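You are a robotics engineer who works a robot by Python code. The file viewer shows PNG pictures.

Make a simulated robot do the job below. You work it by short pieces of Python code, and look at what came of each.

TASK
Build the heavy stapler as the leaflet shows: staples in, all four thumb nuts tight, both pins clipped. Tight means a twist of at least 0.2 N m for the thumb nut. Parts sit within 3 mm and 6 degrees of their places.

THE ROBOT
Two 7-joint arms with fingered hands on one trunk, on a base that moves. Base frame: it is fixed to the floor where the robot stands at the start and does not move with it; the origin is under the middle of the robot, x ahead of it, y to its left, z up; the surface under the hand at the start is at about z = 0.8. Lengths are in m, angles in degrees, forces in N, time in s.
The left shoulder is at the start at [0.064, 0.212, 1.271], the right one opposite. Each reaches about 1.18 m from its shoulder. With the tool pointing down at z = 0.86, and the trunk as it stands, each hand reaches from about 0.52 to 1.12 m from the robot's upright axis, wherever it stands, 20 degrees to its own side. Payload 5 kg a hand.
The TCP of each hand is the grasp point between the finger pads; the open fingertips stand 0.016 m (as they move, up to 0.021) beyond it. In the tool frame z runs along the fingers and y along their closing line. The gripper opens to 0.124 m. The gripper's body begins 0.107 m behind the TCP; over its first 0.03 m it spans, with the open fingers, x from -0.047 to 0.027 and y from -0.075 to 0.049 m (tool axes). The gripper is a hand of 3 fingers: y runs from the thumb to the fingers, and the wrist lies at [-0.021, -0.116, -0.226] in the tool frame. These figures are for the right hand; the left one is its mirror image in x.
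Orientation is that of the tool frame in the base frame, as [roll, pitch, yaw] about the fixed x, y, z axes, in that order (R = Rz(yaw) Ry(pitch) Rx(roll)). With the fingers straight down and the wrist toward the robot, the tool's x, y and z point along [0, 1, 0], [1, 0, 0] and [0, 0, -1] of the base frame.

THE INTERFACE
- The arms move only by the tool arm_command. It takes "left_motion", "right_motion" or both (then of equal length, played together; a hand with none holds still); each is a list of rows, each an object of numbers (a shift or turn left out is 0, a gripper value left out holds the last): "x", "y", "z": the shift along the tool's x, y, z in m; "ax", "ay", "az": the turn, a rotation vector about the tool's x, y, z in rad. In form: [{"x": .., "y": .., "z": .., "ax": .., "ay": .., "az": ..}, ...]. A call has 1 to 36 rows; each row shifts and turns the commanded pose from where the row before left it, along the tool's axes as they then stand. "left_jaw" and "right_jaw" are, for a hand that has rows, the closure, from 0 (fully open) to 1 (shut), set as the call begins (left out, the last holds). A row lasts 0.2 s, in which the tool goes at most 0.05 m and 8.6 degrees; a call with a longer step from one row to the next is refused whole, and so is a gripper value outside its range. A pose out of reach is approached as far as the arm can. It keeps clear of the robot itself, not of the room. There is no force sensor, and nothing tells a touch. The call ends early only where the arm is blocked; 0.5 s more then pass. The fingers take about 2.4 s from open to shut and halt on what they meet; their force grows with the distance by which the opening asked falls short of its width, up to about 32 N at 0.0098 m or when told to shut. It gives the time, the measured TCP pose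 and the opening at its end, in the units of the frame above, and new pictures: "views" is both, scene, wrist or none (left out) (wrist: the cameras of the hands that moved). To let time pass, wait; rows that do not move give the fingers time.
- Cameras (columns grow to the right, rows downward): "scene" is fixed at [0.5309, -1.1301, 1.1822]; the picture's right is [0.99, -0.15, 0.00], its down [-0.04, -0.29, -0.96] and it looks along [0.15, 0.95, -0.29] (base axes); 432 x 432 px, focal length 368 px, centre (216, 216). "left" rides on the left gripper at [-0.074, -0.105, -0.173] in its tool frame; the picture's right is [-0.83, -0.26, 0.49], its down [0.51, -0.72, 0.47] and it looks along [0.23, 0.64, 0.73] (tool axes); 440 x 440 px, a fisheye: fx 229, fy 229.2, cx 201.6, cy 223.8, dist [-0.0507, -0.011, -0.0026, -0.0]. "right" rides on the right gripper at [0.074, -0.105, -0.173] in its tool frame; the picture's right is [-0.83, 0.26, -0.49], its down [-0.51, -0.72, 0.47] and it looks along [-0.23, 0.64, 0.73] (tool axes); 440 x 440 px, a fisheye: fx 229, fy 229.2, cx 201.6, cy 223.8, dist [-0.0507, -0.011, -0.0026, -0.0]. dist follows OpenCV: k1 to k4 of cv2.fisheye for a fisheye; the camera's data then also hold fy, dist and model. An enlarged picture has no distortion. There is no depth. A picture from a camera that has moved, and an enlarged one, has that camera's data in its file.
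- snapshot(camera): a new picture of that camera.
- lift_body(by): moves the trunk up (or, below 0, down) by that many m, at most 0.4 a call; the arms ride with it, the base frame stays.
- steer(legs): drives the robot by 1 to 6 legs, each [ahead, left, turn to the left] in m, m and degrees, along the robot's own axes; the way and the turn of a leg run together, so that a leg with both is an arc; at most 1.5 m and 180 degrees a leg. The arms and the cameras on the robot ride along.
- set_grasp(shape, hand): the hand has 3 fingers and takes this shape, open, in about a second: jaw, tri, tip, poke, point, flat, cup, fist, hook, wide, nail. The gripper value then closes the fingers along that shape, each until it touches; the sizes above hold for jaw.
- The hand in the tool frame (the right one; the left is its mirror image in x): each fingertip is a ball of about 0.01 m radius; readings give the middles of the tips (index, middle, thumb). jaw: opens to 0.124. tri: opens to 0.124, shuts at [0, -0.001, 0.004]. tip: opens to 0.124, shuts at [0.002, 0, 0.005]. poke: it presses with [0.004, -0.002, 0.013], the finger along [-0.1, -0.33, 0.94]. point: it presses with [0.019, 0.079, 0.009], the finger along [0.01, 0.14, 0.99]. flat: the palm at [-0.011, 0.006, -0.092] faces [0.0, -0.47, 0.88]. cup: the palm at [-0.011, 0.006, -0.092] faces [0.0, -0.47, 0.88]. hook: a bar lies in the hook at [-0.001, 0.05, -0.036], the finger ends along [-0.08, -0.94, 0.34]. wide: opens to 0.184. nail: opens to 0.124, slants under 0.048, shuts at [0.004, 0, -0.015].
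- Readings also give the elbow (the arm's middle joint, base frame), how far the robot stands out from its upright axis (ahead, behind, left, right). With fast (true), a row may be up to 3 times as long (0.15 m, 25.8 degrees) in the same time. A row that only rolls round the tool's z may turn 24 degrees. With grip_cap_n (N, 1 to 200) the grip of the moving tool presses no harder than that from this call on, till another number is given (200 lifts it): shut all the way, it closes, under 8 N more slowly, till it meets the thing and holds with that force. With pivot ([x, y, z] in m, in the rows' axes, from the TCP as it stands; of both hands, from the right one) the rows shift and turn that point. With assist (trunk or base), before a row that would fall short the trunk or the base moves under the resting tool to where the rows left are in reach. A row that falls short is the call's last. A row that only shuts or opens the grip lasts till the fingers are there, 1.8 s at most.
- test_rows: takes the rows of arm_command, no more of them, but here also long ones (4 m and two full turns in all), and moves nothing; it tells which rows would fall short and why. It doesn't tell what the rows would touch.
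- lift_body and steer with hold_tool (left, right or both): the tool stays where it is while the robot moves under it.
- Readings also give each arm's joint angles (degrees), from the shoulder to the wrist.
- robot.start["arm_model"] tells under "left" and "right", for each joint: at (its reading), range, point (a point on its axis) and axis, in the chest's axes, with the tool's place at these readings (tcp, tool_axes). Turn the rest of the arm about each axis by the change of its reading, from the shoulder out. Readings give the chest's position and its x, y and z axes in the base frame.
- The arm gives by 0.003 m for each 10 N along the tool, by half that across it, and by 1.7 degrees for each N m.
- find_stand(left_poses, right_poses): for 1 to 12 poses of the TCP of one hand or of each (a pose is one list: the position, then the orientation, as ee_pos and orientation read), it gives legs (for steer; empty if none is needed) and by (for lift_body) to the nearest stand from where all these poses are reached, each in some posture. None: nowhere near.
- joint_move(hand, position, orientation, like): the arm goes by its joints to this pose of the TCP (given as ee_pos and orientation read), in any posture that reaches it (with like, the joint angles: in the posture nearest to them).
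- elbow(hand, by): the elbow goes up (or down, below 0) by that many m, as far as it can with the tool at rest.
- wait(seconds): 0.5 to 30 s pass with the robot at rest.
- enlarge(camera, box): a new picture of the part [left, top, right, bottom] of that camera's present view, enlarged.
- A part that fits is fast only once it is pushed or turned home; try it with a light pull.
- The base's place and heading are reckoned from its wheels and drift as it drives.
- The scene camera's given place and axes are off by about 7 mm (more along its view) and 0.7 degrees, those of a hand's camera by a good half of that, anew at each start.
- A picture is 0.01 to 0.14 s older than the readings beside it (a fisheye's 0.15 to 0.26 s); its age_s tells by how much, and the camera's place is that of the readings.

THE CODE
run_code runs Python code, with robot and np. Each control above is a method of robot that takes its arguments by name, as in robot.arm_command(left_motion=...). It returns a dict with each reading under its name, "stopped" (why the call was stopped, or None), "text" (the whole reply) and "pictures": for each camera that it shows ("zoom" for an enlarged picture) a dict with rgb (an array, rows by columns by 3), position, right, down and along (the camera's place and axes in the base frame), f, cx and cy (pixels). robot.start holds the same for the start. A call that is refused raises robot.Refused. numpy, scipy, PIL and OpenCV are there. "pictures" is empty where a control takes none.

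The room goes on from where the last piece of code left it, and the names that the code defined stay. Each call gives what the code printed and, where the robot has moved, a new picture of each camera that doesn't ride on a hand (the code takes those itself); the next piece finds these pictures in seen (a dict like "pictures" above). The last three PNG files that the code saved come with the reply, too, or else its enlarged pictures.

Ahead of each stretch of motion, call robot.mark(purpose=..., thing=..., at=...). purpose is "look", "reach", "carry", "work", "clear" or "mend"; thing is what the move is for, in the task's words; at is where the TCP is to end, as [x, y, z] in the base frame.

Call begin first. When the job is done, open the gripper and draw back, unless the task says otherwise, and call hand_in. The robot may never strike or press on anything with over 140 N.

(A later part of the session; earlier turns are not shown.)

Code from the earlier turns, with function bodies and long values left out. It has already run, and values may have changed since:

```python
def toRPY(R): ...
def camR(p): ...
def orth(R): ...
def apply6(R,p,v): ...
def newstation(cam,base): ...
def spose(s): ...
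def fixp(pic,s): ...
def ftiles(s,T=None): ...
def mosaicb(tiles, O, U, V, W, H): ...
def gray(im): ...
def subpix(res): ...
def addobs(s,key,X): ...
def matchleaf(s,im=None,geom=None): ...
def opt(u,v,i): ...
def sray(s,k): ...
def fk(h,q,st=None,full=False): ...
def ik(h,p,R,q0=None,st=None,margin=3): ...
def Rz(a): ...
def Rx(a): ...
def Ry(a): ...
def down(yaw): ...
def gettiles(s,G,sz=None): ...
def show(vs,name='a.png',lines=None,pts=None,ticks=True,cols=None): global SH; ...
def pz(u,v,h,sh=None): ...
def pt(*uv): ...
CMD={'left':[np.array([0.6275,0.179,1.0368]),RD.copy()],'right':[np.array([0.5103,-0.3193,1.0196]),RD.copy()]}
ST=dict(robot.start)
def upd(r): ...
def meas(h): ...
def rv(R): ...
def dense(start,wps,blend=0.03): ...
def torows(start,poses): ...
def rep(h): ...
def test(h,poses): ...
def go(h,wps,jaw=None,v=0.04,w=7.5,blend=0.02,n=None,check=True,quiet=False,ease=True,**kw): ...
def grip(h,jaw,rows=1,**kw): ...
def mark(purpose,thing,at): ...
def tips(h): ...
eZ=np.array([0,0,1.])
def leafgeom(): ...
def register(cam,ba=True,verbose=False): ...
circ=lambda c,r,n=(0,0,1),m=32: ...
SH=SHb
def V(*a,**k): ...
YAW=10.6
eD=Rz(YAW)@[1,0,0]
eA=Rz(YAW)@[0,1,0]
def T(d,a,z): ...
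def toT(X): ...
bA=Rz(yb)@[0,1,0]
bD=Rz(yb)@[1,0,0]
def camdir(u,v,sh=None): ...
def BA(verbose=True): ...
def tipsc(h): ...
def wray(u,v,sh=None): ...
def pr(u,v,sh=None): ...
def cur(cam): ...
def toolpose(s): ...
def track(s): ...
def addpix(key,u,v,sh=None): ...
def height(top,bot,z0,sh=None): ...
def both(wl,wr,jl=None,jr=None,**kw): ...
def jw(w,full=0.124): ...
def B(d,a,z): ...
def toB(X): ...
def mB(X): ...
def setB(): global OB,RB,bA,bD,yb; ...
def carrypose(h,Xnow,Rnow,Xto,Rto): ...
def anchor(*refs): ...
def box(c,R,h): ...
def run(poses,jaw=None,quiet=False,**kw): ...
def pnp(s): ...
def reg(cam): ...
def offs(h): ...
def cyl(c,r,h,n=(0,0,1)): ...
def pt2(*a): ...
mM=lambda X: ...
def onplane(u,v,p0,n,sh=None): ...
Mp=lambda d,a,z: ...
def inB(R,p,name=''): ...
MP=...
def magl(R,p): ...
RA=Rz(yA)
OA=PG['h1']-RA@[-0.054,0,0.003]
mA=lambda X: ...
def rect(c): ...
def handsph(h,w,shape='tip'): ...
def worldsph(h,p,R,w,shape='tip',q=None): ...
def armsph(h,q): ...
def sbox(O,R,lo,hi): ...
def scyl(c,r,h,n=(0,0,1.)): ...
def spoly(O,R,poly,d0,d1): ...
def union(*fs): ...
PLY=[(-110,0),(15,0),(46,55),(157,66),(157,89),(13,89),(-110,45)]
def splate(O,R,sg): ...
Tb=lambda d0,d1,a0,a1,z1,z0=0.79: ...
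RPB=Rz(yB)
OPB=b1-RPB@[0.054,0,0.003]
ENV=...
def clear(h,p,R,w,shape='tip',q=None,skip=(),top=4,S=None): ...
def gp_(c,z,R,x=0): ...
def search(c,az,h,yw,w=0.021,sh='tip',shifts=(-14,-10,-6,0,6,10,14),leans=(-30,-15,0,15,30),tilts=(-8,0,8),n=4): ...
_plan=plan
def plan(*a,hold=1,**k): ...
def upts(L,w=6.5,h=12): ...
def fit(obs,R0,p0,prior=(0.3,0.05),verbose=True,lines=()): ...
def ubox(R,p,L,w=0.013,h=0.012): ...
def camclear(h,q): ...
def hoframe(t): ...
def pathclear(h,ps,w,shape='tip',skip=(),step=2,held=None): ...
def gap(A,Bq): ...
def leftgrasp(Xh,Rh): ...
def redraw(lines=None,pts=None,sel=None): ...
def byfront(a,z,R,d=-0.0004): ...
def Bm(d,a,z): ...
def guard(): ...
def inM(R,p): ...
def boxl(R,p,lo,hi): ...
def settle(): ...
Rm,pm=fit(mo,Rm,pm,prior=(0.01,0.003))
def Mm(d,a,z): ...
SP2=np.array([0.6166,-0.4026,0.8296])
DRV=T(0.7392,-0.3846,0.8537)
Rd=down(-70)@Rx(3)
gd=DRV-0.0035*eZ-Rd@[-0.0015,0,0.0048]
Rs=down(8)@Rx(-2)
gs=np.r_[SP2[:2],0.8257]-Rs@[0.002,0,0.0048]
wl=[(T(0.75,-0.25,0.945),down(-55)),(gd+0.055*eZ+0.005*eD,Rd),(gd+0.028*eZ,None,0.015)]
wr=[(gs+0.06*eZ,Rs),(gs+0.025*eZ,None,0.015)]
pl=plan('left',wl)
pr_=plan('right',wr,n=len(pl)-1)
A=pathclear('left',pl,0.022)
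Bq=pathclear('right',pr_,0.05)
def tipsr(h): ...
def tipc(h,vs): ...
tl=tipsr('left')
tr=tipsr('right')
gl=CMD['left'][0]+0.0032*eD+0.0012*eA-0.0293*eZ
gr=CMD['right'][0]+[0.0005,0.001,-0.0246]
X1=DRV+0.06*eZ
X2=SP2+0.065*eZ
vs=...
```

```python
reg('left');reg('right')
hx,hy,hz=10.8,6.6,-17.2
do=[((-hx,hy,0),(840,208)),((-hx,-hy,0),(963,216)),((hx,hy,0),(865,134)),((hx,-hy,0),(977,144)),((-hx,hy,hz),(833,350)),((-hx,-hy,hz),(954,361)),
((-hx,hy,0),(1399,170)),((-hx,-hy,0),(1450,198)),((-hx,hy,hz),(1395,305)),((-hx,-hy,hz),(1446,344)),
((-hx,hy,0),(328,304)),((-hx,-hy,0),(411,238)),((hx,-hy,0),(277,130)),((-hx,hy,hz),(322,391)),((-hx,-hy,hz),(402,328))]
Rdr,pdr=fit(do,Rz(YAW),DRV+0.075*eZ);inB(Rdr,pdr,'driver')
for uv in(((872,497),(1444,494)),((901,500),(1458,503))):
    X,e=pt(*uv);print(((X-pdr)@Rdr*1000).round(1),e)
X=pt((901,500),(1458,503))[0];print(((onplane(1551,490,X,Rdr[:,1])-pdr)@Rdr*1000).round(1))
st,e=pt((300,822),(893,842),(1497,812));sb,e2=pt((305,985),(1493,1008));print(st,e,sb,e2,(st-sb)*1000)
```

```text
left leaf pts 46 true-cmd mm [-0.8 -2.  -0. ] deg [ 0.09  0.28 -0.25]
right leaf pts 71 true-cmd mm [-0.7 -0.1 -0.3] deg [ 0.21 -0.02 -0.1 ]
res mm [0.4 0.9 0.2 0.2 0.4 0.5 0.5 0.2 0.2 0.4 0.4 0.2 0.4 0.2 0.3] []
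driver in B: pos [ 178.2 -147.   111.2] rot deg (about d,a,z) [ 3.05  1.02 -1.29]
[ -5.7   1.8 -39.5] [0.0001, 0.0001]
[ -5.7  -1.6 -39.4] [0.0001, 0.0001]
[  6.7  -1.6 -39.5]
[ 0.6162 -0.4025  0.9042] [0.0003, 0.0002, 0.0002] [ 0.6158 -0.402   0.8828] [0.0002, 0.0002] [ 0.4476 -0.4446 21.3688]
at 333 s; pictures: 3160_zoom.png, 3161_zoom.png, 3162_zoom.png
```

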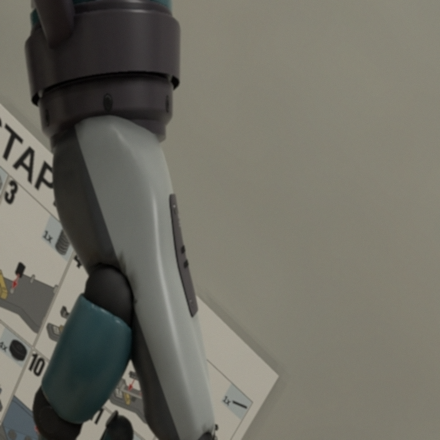

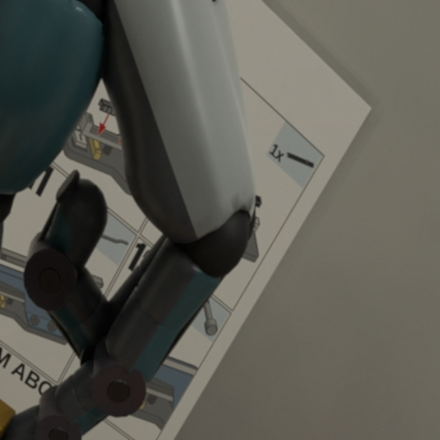

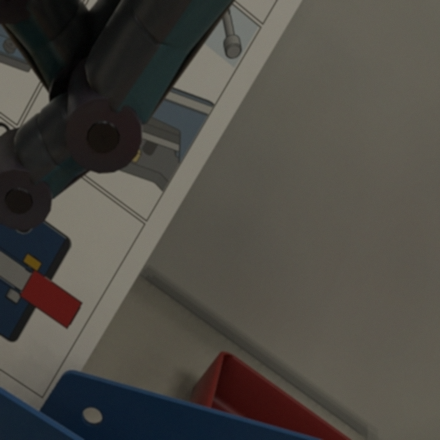

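```python
pL,RL_=carrypose('left',pdr,Rdr,Mm(0,233.35,28+39.5+6),Rm)
pR,RR_=carrypose('right',sb,np.eye(3),Mm(0,76.5,32.4+1.2+5),Rz(3))
wl=[(CMD['left'][0]+[-0.02,0.05,0.012],None),(pL+[0.03,-0.01,0.025],RL_),(pL,None,0.012)]
wr=[(CMD['right'][0]+[0,0.03,0.012],None,0.012),(pR+[0,-0.03,0.02],RR_,0.035),(pR,None,0.01)]
pl=plan('left',wl);pr_=plan('right',wr);n=max(len(pl),len(pr_));pl+=[pl[-1]]*(n-len(pl));pr_+=[pr_[-1]]*(n-len(pr_))
hl=np.array([[*((pdr-CMD['left'][0]+[0,0,-z])@CMD['left'][1]),0.008] for z in(0.01,0.02,0.032)])
hr=np.array([[*((sb-CMD['right'][0]+[0,0,0.006])@CMD['right'][1]),0.008]])
ENV.pop('driver');ENV.pop('spring1')
A=pathclear('left',pl,0.012,held=hl);Bq=pathclear('right',pr_,0.013,held=hr)
print(min(gap(a,b) for a,b in zip(A,Bq)))
```

```text
left 14 rows; ik err 0.0 end q [ 89.  45. -79. 123.  66. -56.   8.] cam 82 [('mag', (5.5, 12)), ('cover', (12.9, 12)), ('plateA', (19.6, 2)), ('pin2', (42.1, 0))]
right 14 rows; ik err 0.0 end q [ 70.  58. -61. 132.  34. -75.  58.] cam 107 [('cover', (4.0, 12)), ('mag', (23.6, 12)), ('base', (60.8, 12)), ('batten1', (65.3, 0))]
0.07846054300484867
at 333 s; pictures: none, as the robot has not moved
```

```python
mark('carry','second spring and driver',pR-0.016*eZ)
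assert test('left',pl) and test('right',pr_)
run({'left':pl,'right':pr_})
settle();reg('left');reg('right')
X1=Mm(0,233,42);X2=Mm(0,76.5,38)
vs=[V('left',X1,0.035,600),V('right',X1,0.035,600),V('scene',X1,0.035,600),V('left',X2,0.025,600),V('right',X2,0.025,600),V('scene',X2,0.025,600)]
show(vs,'a.png')
```

```text
left t=336.3 cmd [ 0.5649 -0.008   0.9148] meas-cmd mm [-0.8  1.6  1.9] deg [ 0.36  0.31 -0.07] w 0.0113 q [116.6, 43.6, -109.8, 123.0, 69.1, -38.3, 18.9]
right t=336.3 cmd [ 0.5983 -0.1658  0.9042] meas-cmd mm [-0.6  1.3 -0.8] deg [-0.08 -0.12 -0.3 ] w 0.0119 q [51.0, 47.7, -37.4, 132.0, 30.6, -84.1, 44.3]
left leaf pts 8 true-cmd mm [-0.8 -0.5  3.4] deg [ 0.11  0.24 -0.14]
right leaf pts 103 true-cmd mm [ 0.7  0.3 -0.8] deg [-0.11 -0.08 -0.17]
at 337 s; pictures: scene, a.png
```

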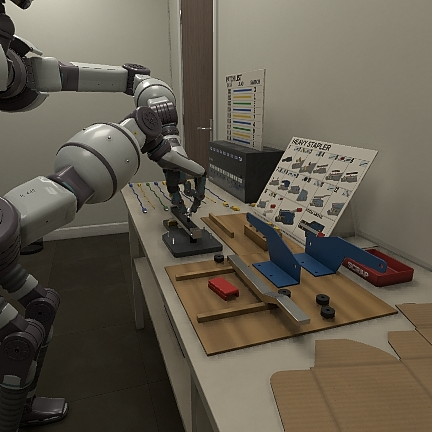

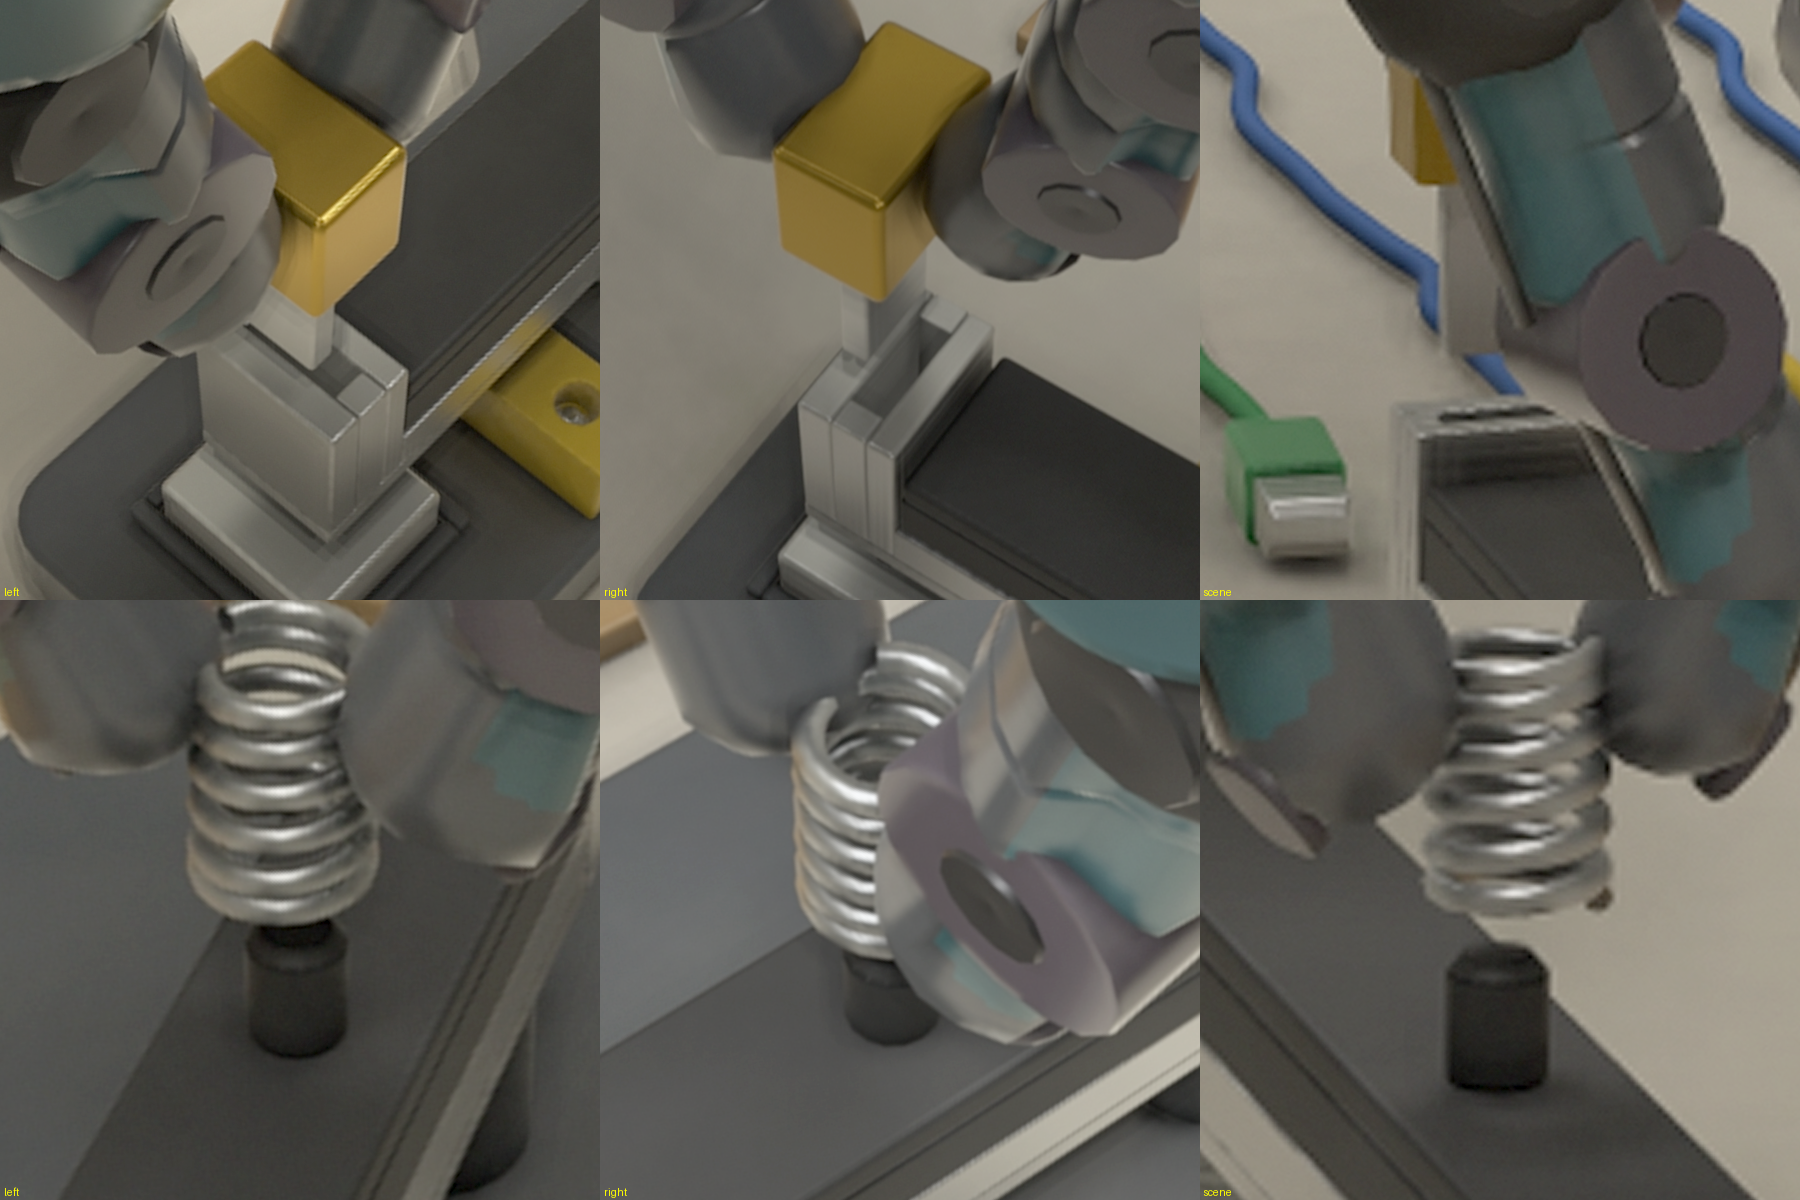

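```python
def latoff(items,mmpp):
    A=np.array([SH[0][i]['right'][:2] for i,_ in items]);b=np.array([x*mmpp for _,x in items]);x,res,*_=np.linalg.lstsq(A,b,rcond=None);print('offset mm',x.round(2),'res',(A@x-b).round(2));return np.r_[x,0]/1000
so=latoff([(3,-13),(4,1),(5,20)],50/600)
mo=[(MP['n_fn'],(333,441)),(MP['n_rn'],(406,371)),(MP['n_fn0'],(331,541)),(MP['n_fn'],(798,402)),(MP['n_rn'],(894,456)),(MP['n_rf'],(993,325)),(MP['n_fn0'],(806,513))]
anchor(*[(pm+Rm@np.array(x)/1000,uv) for x,uv in mo])
bx,by,bz=6.0,1.7,-39.5
do=[((-hx,hy,0),(320,225)),((-hx,-hy,0),(406,149)),((hx,-hy,0),(253,38)),((-hx,hy,hz),(318,319)),((-hx,-hy,hz),(399,240)),((-bx,by,bz),(313,371)),((-bx,-by,bz),(331,356)),
((-hx,hy,0),(773,149)),((-hx,-hy,0),(880,207)),((hx,hy,0),(886,20)),((hx,-hy,0),(993,75)),((-hx,hy,hz),(782,247)),((-hx,-hy,hz),(881,304)),((-bx,by,bz),(842,351)),((-bx,-by,bz),(866,363)),
((-hx,hy,hz),(1391,153)),((-hx,-hy,hz),(1418,186)),((-bx,by,bz),(1440,348)),((-bx,-by,bz),(1449,357))]
Rdr,pdr=fit(do,Rm,Mm(0,233,74));inM(Rdr,pdr);print('tip',((pdr+Rdr@[0,0,-.0395]-pm)@Rm*1000).round(1))
redraw(lines=boxl(Rdr,pdr,(-bx,-by,bz),(bx,by,hz))+[(l,(255,0,0)) for l in boxl(Rm,pm,(-11.4,226.4,0),(11.4,240.3,28))],sel=[0,1,2])
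```

```text
offset mm [ 1.67 -0.76] res [ 0.08 -0.05  0.05]
left shift [-1.2  1.3 -0.1]
right shift [-0.2 -0.2  0.2]
res mm [0.2 0.3 0.1 0.2 0.3 0.2 0.5 0.1 0.1 0.4 0.3 0.5 0.4 0.4 0.3 0.6 0.4 0.3 0.1] []
in mag: pos [  0.3 235.1  74.6] rot [1.1  0.37 0.77]
tip [  0.  235.9  35.1]
at 337 s; pictures: a.png
```

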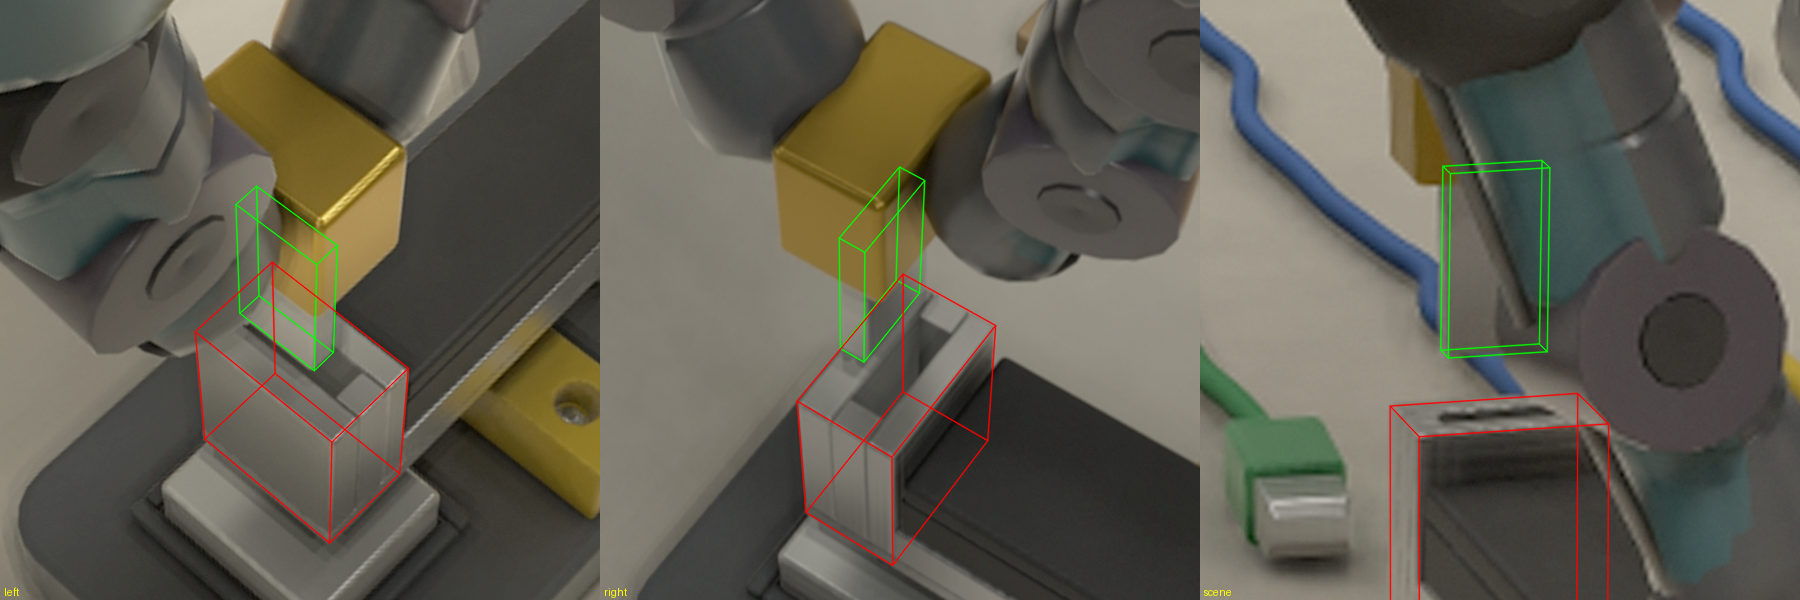

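```python
SH=(vs,3,600)
sl=[((onplane(*u,Mm(0,233,28),Rm[:,2],)-pm)@Rm*1000).round(1) for u in((847,401),(880,419),(950,333),(920,316))] if False else None
vs2=[V('right',Mm(0,233,28),0.02,600)];show(vs2,'b.png',lines=[np.array([Mm(d,a,28) for d,a in((-7.4,230.9),(7.4,230.9),(7.4,235.8),(-7.4,235.8),(-7.4,230.9))])])
pL,RL_=carrypose('left',pdr+Rdr@[0,0,-.0395],Rdr,Mm(0,233.35,33),Rm)
pR=CMD['right'][0]-so-0.001*eZ
both([(pL,RL_),(pL-0.0035*eZ,None)],[(pR,None),(pR-0.003*eZ,None)],v=0.003,blend=0.0005)
settle()
X1=Mm(0,233,32);X2=Mm(0,76.5,35)
vs=[V('left',X1,0.02,600),V('right',X1,0.02,600),V('scene',X1,0.02,600),V('left',X2,0.025,600),V('right',X2,0.025,600),V('scene',X2,0.025,600)]
show(vs,'a.png')
```

```text
left t=338.0 cmd [ 0.5651 -0.0099  0.9092] meas-cmd mm [-1.1  0.2  0.8] deg [0.28 0.07 0.19] w 0.0096 q [116.1, 43.8, -110.4, 122.9, 67.3, -36.4, 19.0]
right t=338.0 cmd [ 0.5967 -0.1651  0.9002] meas-cmd mm [ 1.4  1.  -2.1] deg [-0.1  -0.02 -0.2 ] w 0.0119 q [50.6, 47.6, -37.6, 132.0, 30.1, -83.9, 44.4]
at 339 s; pictures: scene, b.png, a.png
```

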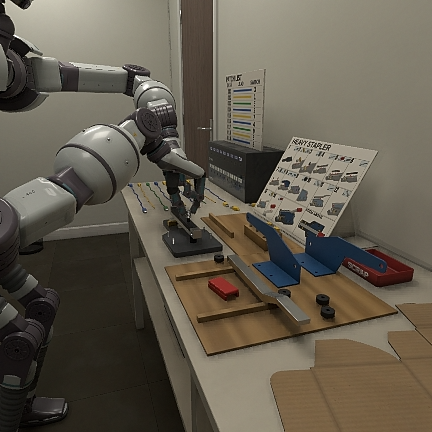

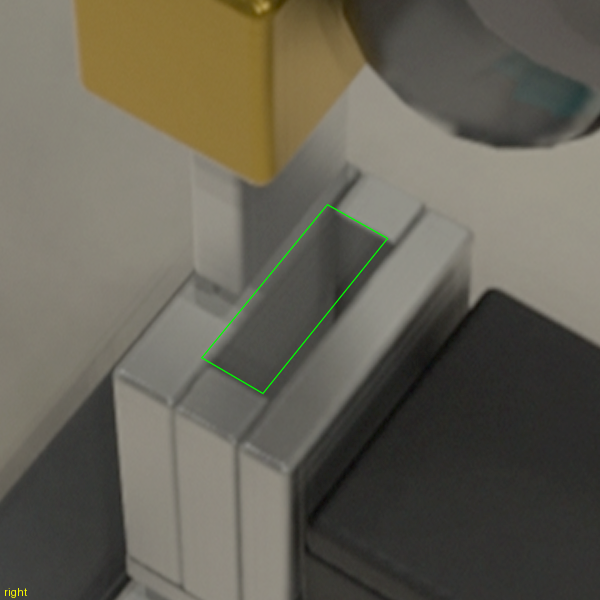

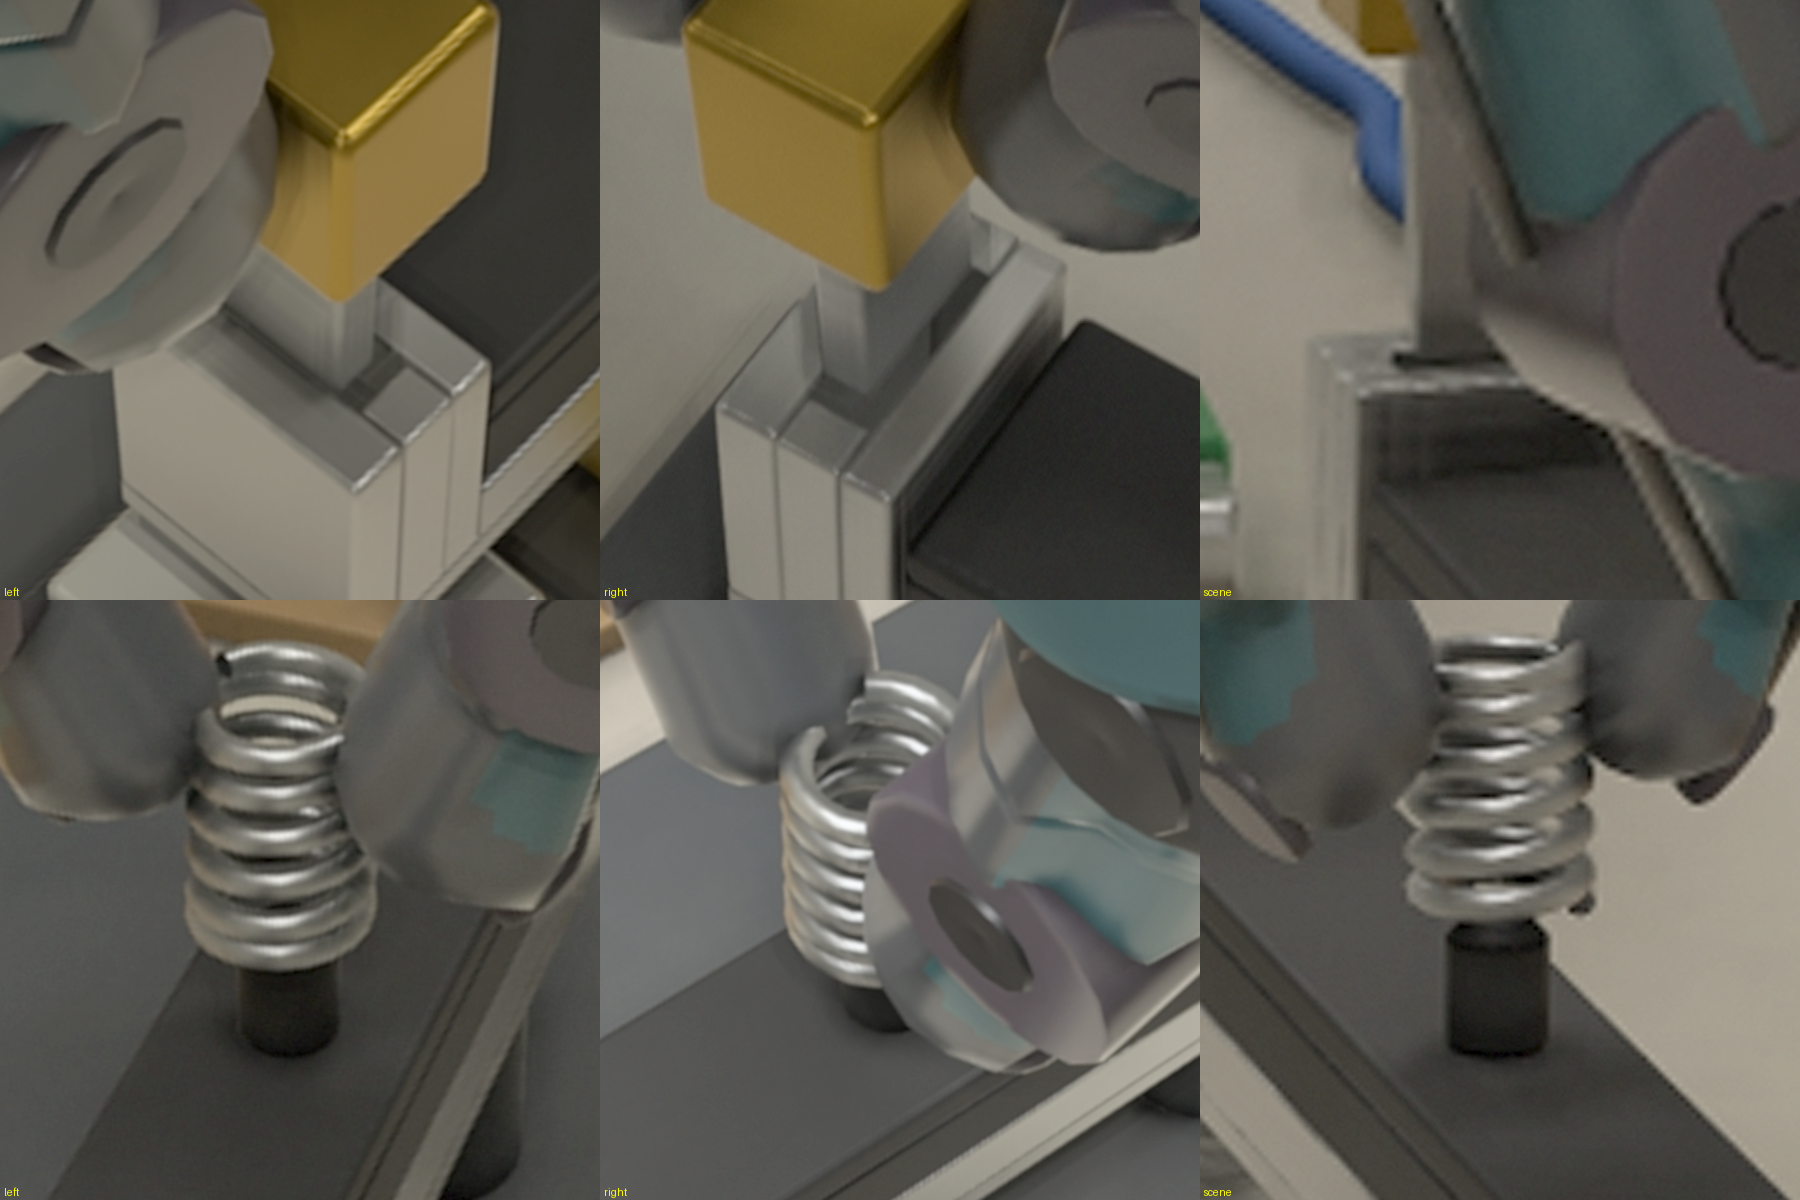

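```python
so=latoff([(3,-9),(4,-12),(5,2)],50/600)
mo=[(MP['n_fn'],(354,491)),(MP['n_rn'],(488,363)),(MP['n_fn'],(718,407)),(MP['n_rn'],(891,501)),(MP['n_rf'],(1064,265))]
anchor(*[(pm+Rm@np.array(x)/1000,uv) for x,uv in mo])
for uv in(((341,391),(823,374)),((374,360),(866,396)),((363,410),(805,400)),((403,366),(867,433))):
    X,e=pt(*uv);print(((X-pm)@Rm*1000).round(1),e)
```

```text
offset mm [0.24 1.  ] res [ 0.02 -0.01  0.01]
left shift [-0.5  0.2 -0. ]
right shift [-0.1 -0.2  0.8]
[ -5.9 235.3  28.9] [0.0001, 0.0001]
[ -5.8 231.9  28.8] [0.0001, 0.0001]
[ -7.9 235.3  28.5] [0.0001, 0.0001]
[ -7.4 230.6  27.8] [0.0001, 0.0001]
at 339 s; pictures: none, as the robot has not moved
```

```python
pL=CMD['left'][0]-0.0005*bA;pR=CMD['right'][0]-so*0.9
mark('carry','second spring and driver',pR-0.0112*eZ)
both([(pL,None,0.002),(pL-0.005*eZ,None,0.003),(pL-0.0225*eZ,None,0.005)],[(pR,None,0.002),(pR-0.0108*eZ,None,0.003)],blend=0.0003)
settle()
X1=Mm(0,233,32);X2=Mm(0,76.5,33)
vs=[V('left',X1,0.025,600),V('right',X1,0.025,600),V('scene',X1,0.025,600),V('left',X2,0.025,600),V('right',X2,0.025,600),V('scene',X2,0.025,600)]
show(vs,'a.png')
```

```text
left t=340.2 cmd [ 0.5652 -0.0104  0.8867] meas-cmd mm [-1.6 -1.6  1.8] deg [0.28 0.07 0.19] w 0.0096 q [113.7, 43.2, -110.6, 121.8, 64.7, -35.8, 19.6]
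right t=340.2 cmd [ 0.5964 -0.166   0.8894] meas-cmd mm [ 1.3  0.9 -1.2] deg [-0.08 -0.12 -0.2 ] w 0.0112 q [49.5, 47.9, -37.8, 131.5, 29.3, -82.4, 44.3]
at 341 s; pictures: scene, a.png
```

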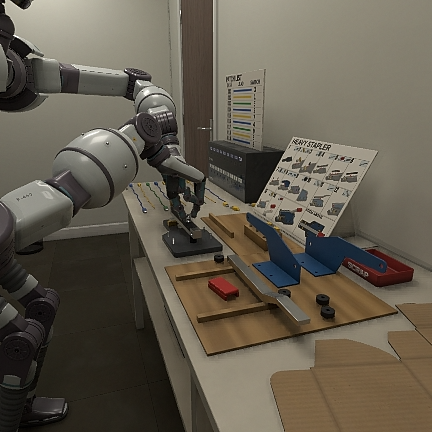

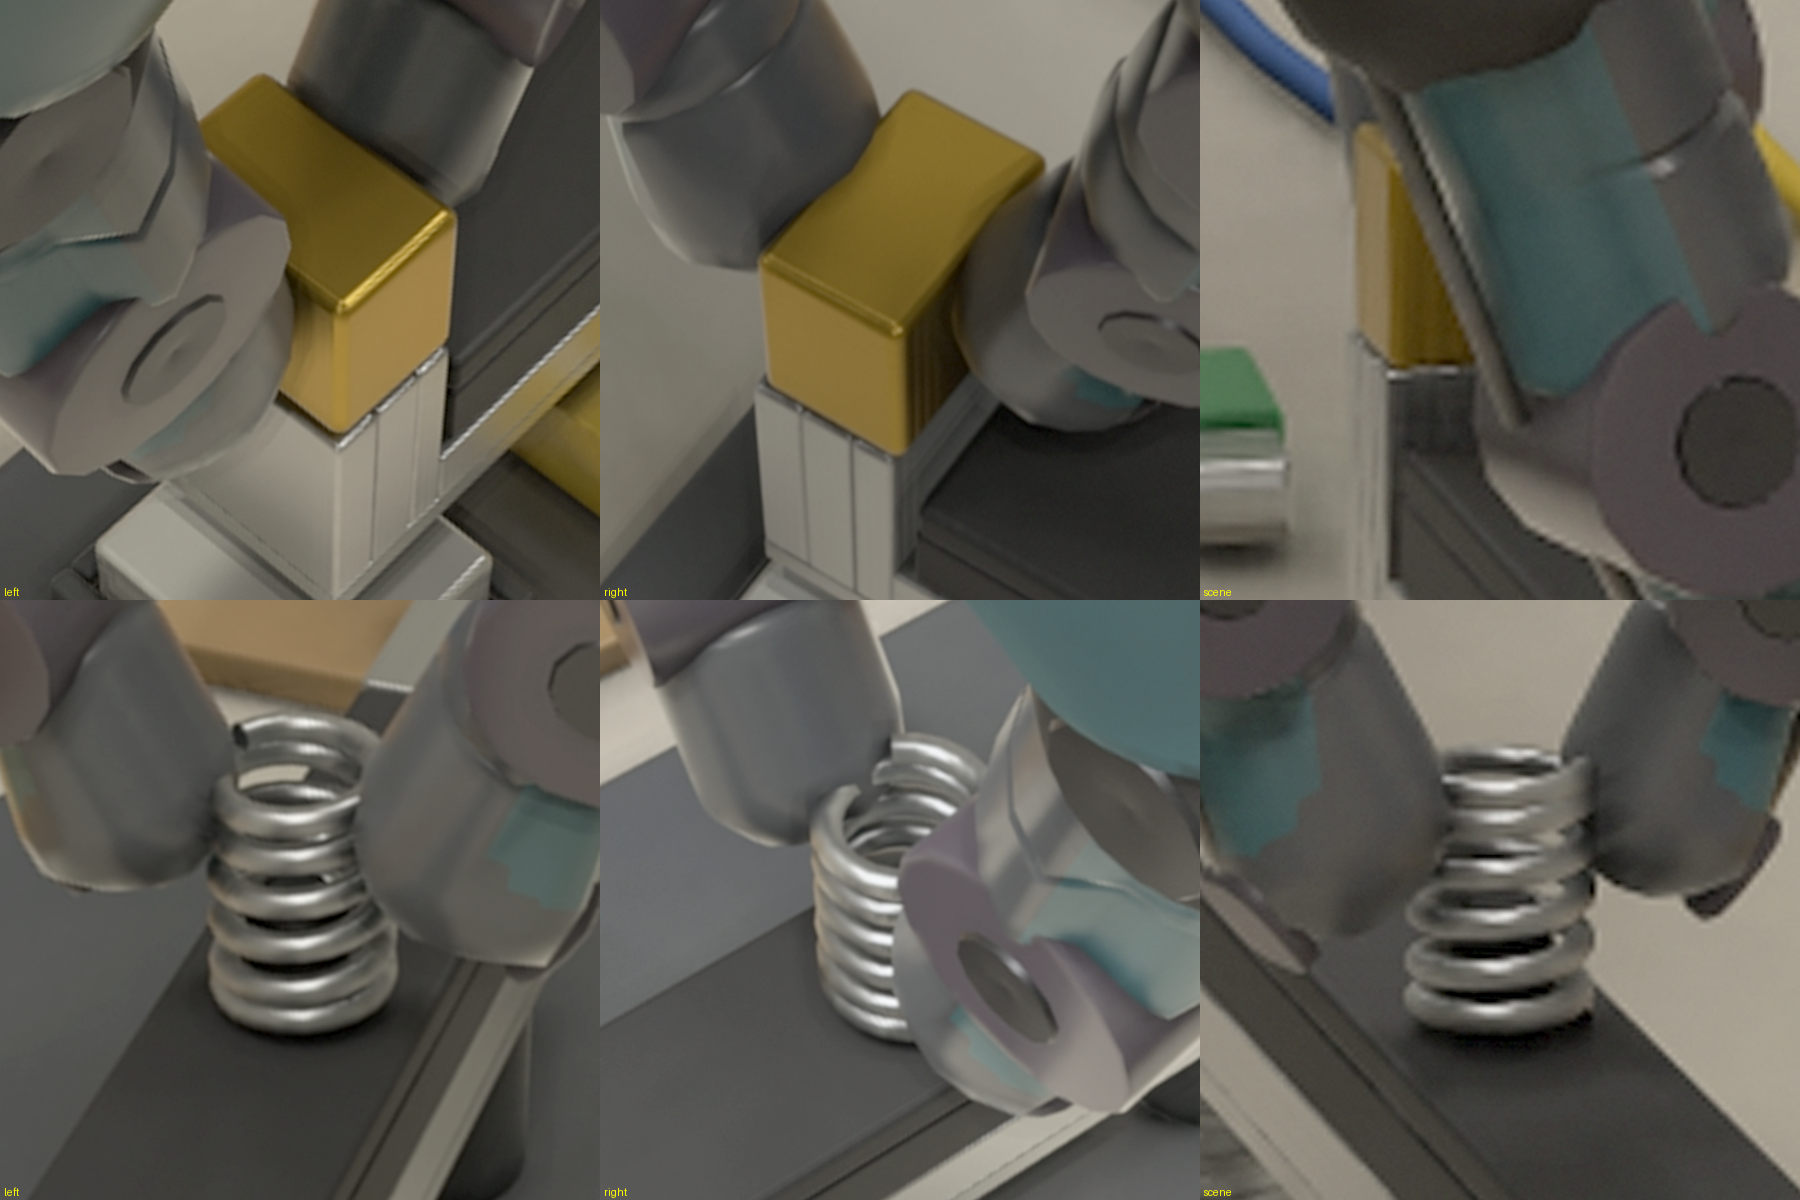

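```python
mark('clear','second spring and driver',CMD['right'][0]+0.05*eZ)
run({'left':[tuple(CMD['left'])],'right':[tuple(CMD['right'])]},{'left':jw(0.026),'right':jw(0.028)},grip_cap_n=12,quiet=True)
ENV['spring2']=scyl(Mm(0,76.5,21.6),0.0078,0.0236);ENV['driver']=sbox(pm,Rm,(-.011,0.2265,0.028),(.011,0.2398,0.0455))
print(np.array(PLY)*1000 if np.abs(PLY).max()<1 else PLY)
pl_=np.array(PLY)*(1000 if np.abs(PLY).max()<1 else 1);x,y=pl_[:,0],pl_[:,1];x2,y2=np.roll(x,-1),np.roll(y,-1);cr=x*y2-x2*y;Aw=cr.sum()/2;cx=((x+x2)*cr).sum()/6/Aw;cy=((y+y2)*cr).sum()/6/Aw;Aw=abs(Aw);Af=125*50.6
print('wall',Aw,cx,cy,'COM d,a,z',(Aw*13.9+Af*40.7)/(Aw+Af),(Aw*cx-Af*47.5)/(Aw+Af),(Aw*cy+Af*1.5)/(Aw+Af),'vol cm3',(Aw+Af)*3/1000)
for h in('right','left'):
  for nm,O,R_,sg_,dy in(('A pick',OA,RA,-1,0),('A place',OB,RB,-1,0),('B pick',OPB,RPB,1,180),('B place',OB,RB,1,180),('B place-',OB,RB,1,-180),('B pick rev',OPB,RPB,1,0),('B place rev',OB,RB,1,0)):
    X=O+R_@[sg_*0.0139,-0.005,0.086];y=np.degrees(np.arctan2(R_[1,0],R_[0,0]))+dy;y=y if h=='right' and y>-100 or h=='left' and y<100 else (y+360 if h=='right' else y-360)
    q=ST[h+'_joint angles']
    for yy in np.linspace(10 if h=='right' else -30,y,12): q,e,a=ik(h,X,down(yy),q)
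    print(h,nm,round(y),X.round(3),np.round(q),round(e,1),round(a,1),camclear(h,q))
```

```text
[(-110, 0), (15, 0), (46, 55), (157, 66), (157, 89), (13, 89), (-110, 45)]
wall 13489.0 1.6177008426619222 47.22179800825364 COM d,a,z 22.45506207731907 -14.06158944853807 32.62654352141583 vol cm3 59.442
right A pick 13 [ 0.791 -0.356  0.894] [ 71.  57. -49.  97.  56. -60.  21.] 0.0 0.0 89
right A place 13 [ 0.579 -0.147  0.904] [ 88.  60. -81. 134.  37. -72.  66.] 0.0 0.0 110
right B pick 11 [ 0.91  -0.402  0.893] [ 79.  45. -46.  72.  58. -60.   5.] 0.0 0.0 80
right B place 193 [ 0.606 -0.141  0.904] [ 118.   33. -112.   95.  118.  -96. -135.] 0.0 0.0 51
right B place- 193 [ 0.606 -0.141  0.904] [ 118.   33. -112.   95.  118.  -96. -135.] 0.0 0.0 51
right B pick rev 191 [ 0.91  -0.402  0.893] [ 108.   26.  -96.   38.   90. -106. -169.] 36.6 16.1 76
right B place rev 13 [ 0.606 -0.141  0.904] [ 89.  57. -81. 130.  38. -71.  65.] 0.0 0.0 110
left A pick 13 [ 0.791 -0.356  0.894] [101. -16. -91.  55.  41. -83.  89.] 0.0 0.0 115
left A place 13 [ 0.579 -0.147  0.904] [ 118.    9. -111.  115.   53.  -90.  125.] 0.0 0.0 113
left B pick 11 [ 0.91  -0.402  0.893] [102. -20. -90.  37.  41. -62.  80.] 33.8 10.3 114
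left B place -167 [ 0.606 -0.141  0.904] [ 106.   10.  -95.   78.  120.  -89. -101.] 0.0 0.0 12
left B place- -167 [ 0.606 -0.141  0.904] [ 106.   10.  -95.   78.  120.  -89. -101.] 0.0 0.0 12
left B pick rev -169 [ 0.91  -0.402  0.893] [ 105.  -20.  -90.   22.  111.  -73. -130.] 93.9 32.5 59
left B place rev 13 [ 0.606 -0.141  0.904] [ 117.   11. -110.  112.   51.  -89.  121.] 0.0 0.0 114
at 342 s; pictures: scene
```

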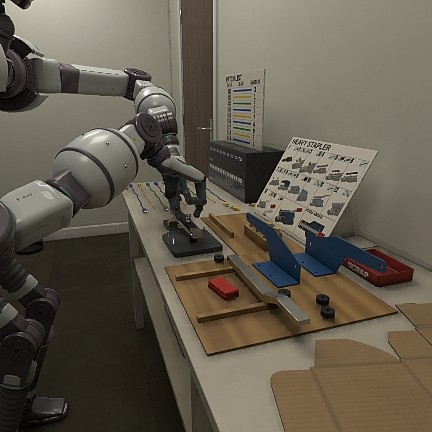

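```python
RgB=RPB@down(180);gB=OPB+RPB@[0.0139,0.003,0.079]
print(gB,toRPY(RgB))
pL=CMD['left'][0];pR=CMD['right'][0]
OBS_L=(np.array([0.64,0.15,0.95]),down(-15))
wl=[(pL+0.035*eZ,None,0.015),(OBS_L[0]+[-0.02,-0.04,0.01],None),(OBS_L[0],OBS_L[1])]
wl=[(pL+0.035*eZ,None,0.015),OBS_L]
wr=[(pR+0.035*eZ,None,0.015),(pR+[0.08,-0.07,0.075],None)]
pl=plan('left',wl);pr_=plan('right',wr,n=len(pl)-1)
A=pathclear('left',pl,0.026);Bq=pathclear('right',pr_,0.028);print(min(gap(a,b) for a,b in zip(A,Bq)))
RpB=RB@down(180);pB=Bm(13.9,3,79)
carry=[(gB+0.11*eZ,RgB),(T(0.72,-0.42,1.01),down(75)),(Bm(70,-50,185),down(165)),(pB+0.06*eZ+0.01*bD,RpB),(pB,None)]
ps=_plan('right',[wr[-1],(gB+0.05*eZ,RgB),(gB,None)]+carry,0.1,20,0.001);print(len(ps),test('right',ps))
ps=_plan('right',carry,0.04,7.5,0.03,start=[gB,RgB])
q=ik('right',gB,RgB,[65,50,-40,72,58,-65,0])[0]
for p,R in ps[::3]:
    q,e,a=ik('right',p,R,q);print(p.round(3),np.round(q),round(e,1),clear('right',p,R,0.003,'jaw',q=q,skip=('plateB',),top=2))
```

```text
[ 0.9115 -0.4094  0.8863] [180.       0.     100.9704]
left 12 rows; ik err 0.0 end q [ 95.  58. -80. 127.  47. -69.  58.] cam 107 [('driver', (5.9, 0)), ('mag', (12.7, 0)), ('cover', (14.2, 0)), ('table', (129.1, 8))]
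right 12 rows; ik err 0.0 end q [ 81.  63. -62. 122.  48. -69.  48.] cam 103 [('spring2', (5.7, 0)), ('cover', (12.8, 0)), ('mag', (25.8, 0)), ('plateA', (79.2, 10))]
0.07944450906476795
18 True
[ 0.912 -0.409  0.899] [ 77.  44. -41.  71.  56. -63.   3.] 0.0 [(78.2, 'boardR'), (80.0, 'leaflet')]
[ 0.902 -0.4    0.997] [ 83.  46. -41.  75.  62. -70.   0.] 0.0 [(115.5, 'leaflet'), (137.1, 'plateA')]
[ 0.858 -0.355  1.002] [ 83.  48. -44.  80.  77. -71. -19.] 0.0 [(110.5, 'plateA'), (131.3, 'leaflet')]
[ 0.814 -0.31   1.007] [ 86.  49. -48.  82.  91. -75. -37.] 0.0 [(98.8, 'plateA'), (159.4, 'pinholder')]
[ 0.775 -0.271  1.009] [ 91.  49. -57.  82. 103. -81. -55.] 0.0 [(98.9, 'plateA'), (146.7, 'pin2')]
[ 0.747 -0.245  1.008] [ 99.  48. -70.  81. 114. -86. -73.] 0.0 [(97.2, 'plateA'), (137.5, 'pin2')]
[ 0.719 -0.218  1.006] [108.  45. -84.  81. 122. -91. -91.] 0.0 [(99.5, 'plateA'), (141.1, 'pin2')]
[ 0.691 -0.191  1.004] [ 116.   41.  -98.   83.  127.  -96. -108.] 0.0 [(106.9, 'plateA'), (127.0, 'spring2')]
[ 0.657 -0.163  0.992] [ 122.   36. -107.   88.  128.  -98. -123.] 0.0 [(98.5, 'spring2'), (111.5, 'cover')]
[ 0.613 -0.132  0.946] [ 122.   32. -112.   95.  122.  -97. -135.] 0.0 [(46.0, 'spring2'), (59.1, 'cover')]
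at 342 s; pictures: scene
```

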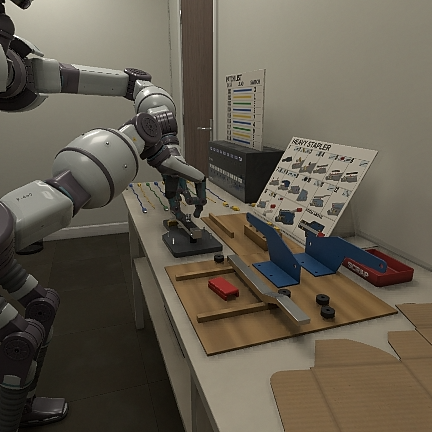

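```python
mark('clear','second spring and driver',wr[-1][0])
run({'left':pl,'right':pr_})
mark('reach','far side plate',gB)
upd(robot.set_grasp(shape='jaw',hand='right'))
wps=[(gB+[-0.06,0.03,0.085],RgB),(gB+0.04*eZ,None,0.02)]
pathclear('right',plan('right',wps),0.05,'jaw')
go('right',wps,jaw=jw(0.022))
settle();reg('right');print(ST['right_fingertips'])
def platel(O,R,sg):
    L=[np.array([O+R@[sg*d,a/1000,z/1000] for a,z in list(PLY)+[PLY[0]]]) for d in(0.0154,)]
    L.append(np.array([O+R@[sg*d,a,0.003] for d,a in((.0154,.015),(.066,.015),(.066,-.11),(.0154,-.11))]))
    L+=[circ(O+R@[sg*0.054,a,0.003],0.0035,R[:,2]) for a in(0,-0.058)]
    L+=[circ(O+R@[sg*0.0154,a,z],0.0045,R[:,0]) for a,z in((-.0914,.0347),(.147,.077))]
    return L
X=OPB+RPB@[0.025,0.0,0.05]
vs=[V('right',X,0.13,950),V('scene',X,0.13,950)]
show(vs,'a.png',lines=platel(OPB,RPB,1),pts=tipsr('right'))
```

```text
left t=345.4 cmd [0.64 0.15 0.95] meas-cmd mm [-0.5 -0.3  2.3] deg [ 0.03  0.1  -0.2 ] w 0.0248 q [114.3, 57.2, -103.2, 126.4, 48.0, -60.9, 66.8]
right t=345.4 cmd [ 0.6764 -0.236   0.9644] meas-cmd mm [-2.1  1.  -2.9] deg [-0.02  0.1  -0.1 ] w 0.0271 q [58.0, 50.9, -32.0, 122.4, 42.8, -81.4, 35.4]
right 13 rows; ik err 0.0 end q [ 83.  47. -50.  72.  62. -61.   6.] cam 80 [('plateB', (31.2, 10)), ('plateA', (57.1, 2)), ('leaflet', (76.8, 12)), ('mag', (89.8, 0))]
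right t=350.1 cmd [ 0.9115 -0.4094  0.9263] meas-cmd mm [-1.5  0.  -2. ] deg [ 0.06  0.22 -0.07] w 0.0216 q [74.7, 40.9, -32.7, 72.5, 52.3, -68.2, 0.5]
right leaf pts 100 true-cmd mm [-1.9 -0.9 -1.7] deg [-0.13 -0.05 -0.03]
[[0.0079, 0.0206, 0.0047], [-0.0161, 0.0208, 0.0045], [0.0001, -0.0211, 0.0039]]
at 351 s; pictures: scene, a.png
```

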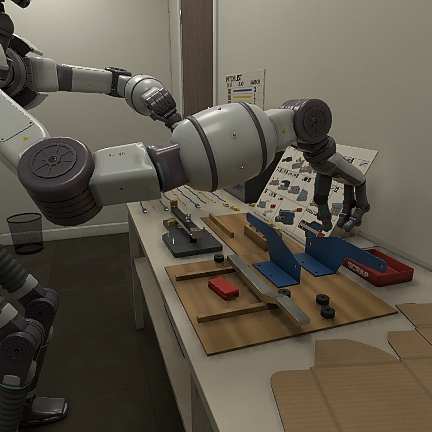

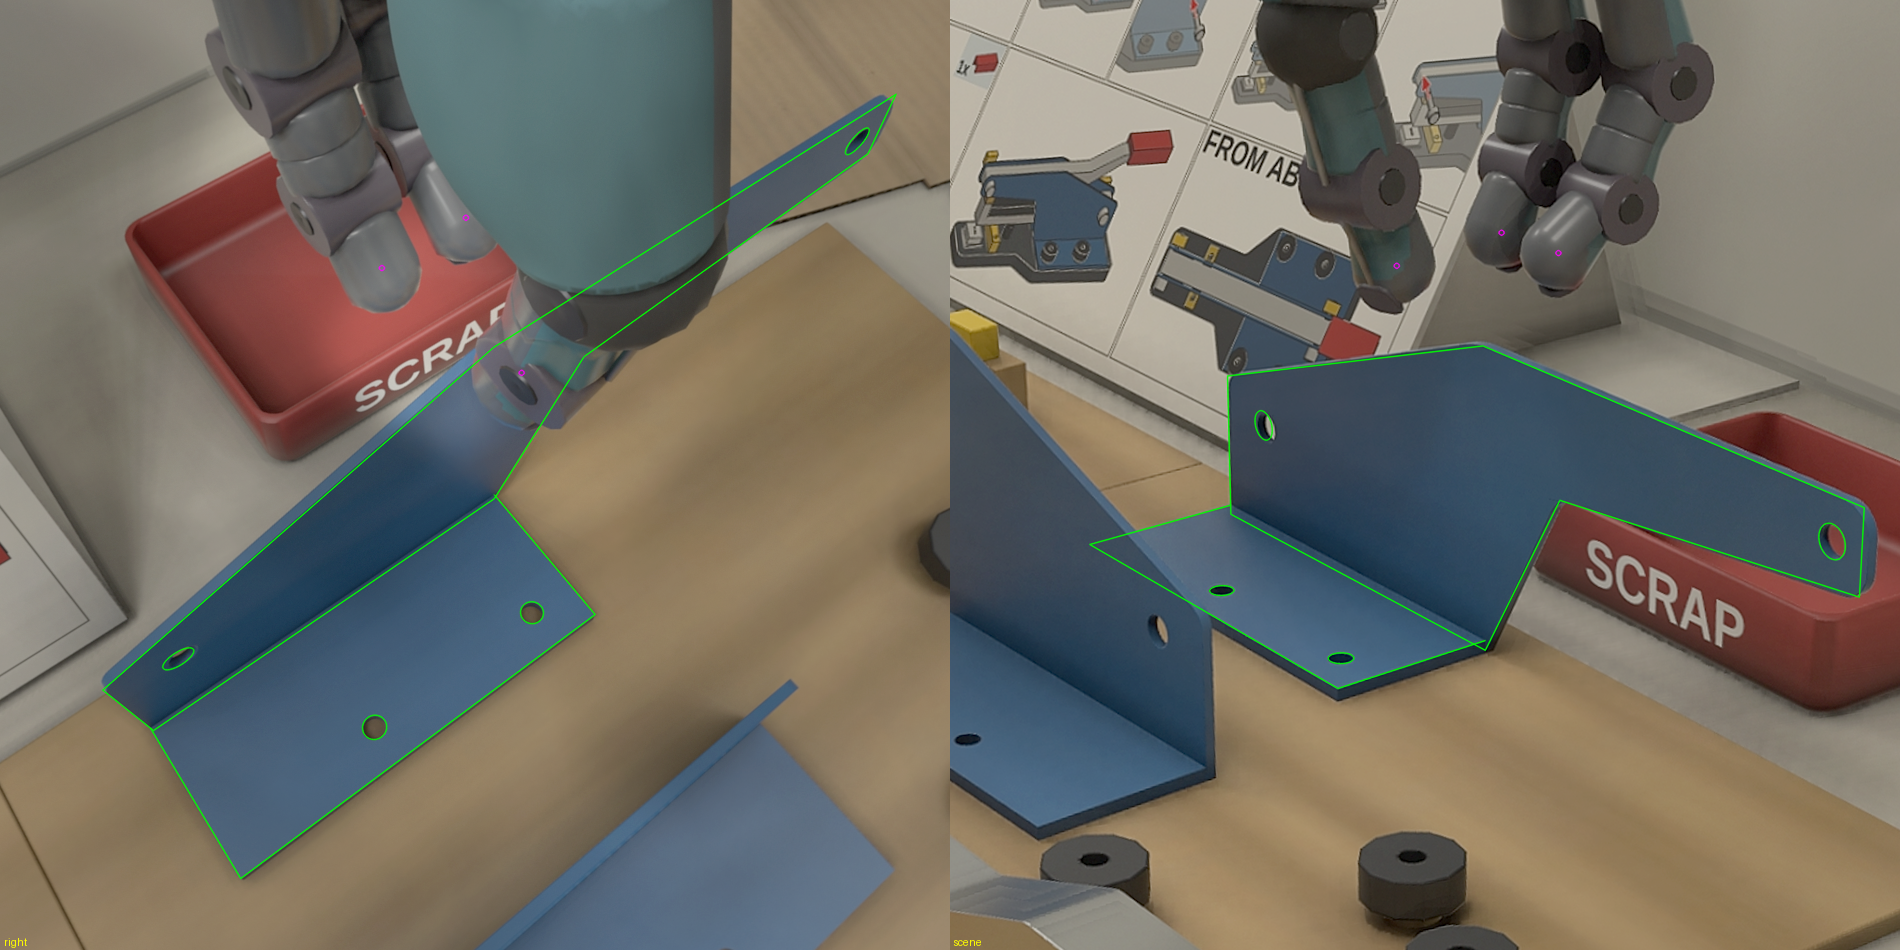

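```python
g=gB-offs('right')
go('right',[(g+0.015*eZ,None,0.012),(g,None,0.008)],blend=0)
grip('right',1,grip_cap_n=28)
print(ST['right_fingertips'])
mark('carry','far side plate',g+0.03*eZ)
go('right',[(g+0.03*eZ,None)],v=0.01)
settle();reg('right');print(ST['right_fingertips'])
X=OPB+RPB@[0.025,0.0,0.08]
vs=[V('right',X,0.13,950),V('scene',X,0.13,950)]
show(vs,'a.png',pts=tipsr('right'))
```

```text
right t=352.1 cmd [ 0.9134 -0.4088  0.888 ] meas-cmd mm [-0.4 -0.4 -1.2] deg [-0.08 -0.12 -0.07] w 0.0223 q [73.4, 40.4, -33.9, 70.6, 52.0, -64.6, 0.0]
right t=353.7 cmd [ 0.9134 -0.4088  0.888 ] meas-cmd mm [-0.4  1.4 -3.1] deg [-0.08 -0.12 -0.07] w 0.0001 q [73.4, 40.4, -33.9, 70.7, 52.0, -64.6, 0.0]
[[0.0076, 0.0072, 0.0047], [-0.0149, 0.0085, 0.0037], [0.0003, -0.0097, 0.0028]]
right t=355.2 cmd [ 0.9134 -0.4088  0.918 ] meas-cmd mm [-0.5 -0.6 -2.4] deg [-0.18 -0.14 -0.07] w 0.0001 q [74.9, 40.9, -33.5, 71.9, 52.3, -67.1, 0.6]
right leaf pts 95 true-cmd mm [-0.3 -1.  -2. ] deg [-0.18 -0.09 -0.05]
[[0.0101, 0.0062, 0.004], [-0.0166, 0.0071, 0.0049], [-0.0017, -0.0107, 0.0036]]
at 356 s; pictures: scene, a.png
```

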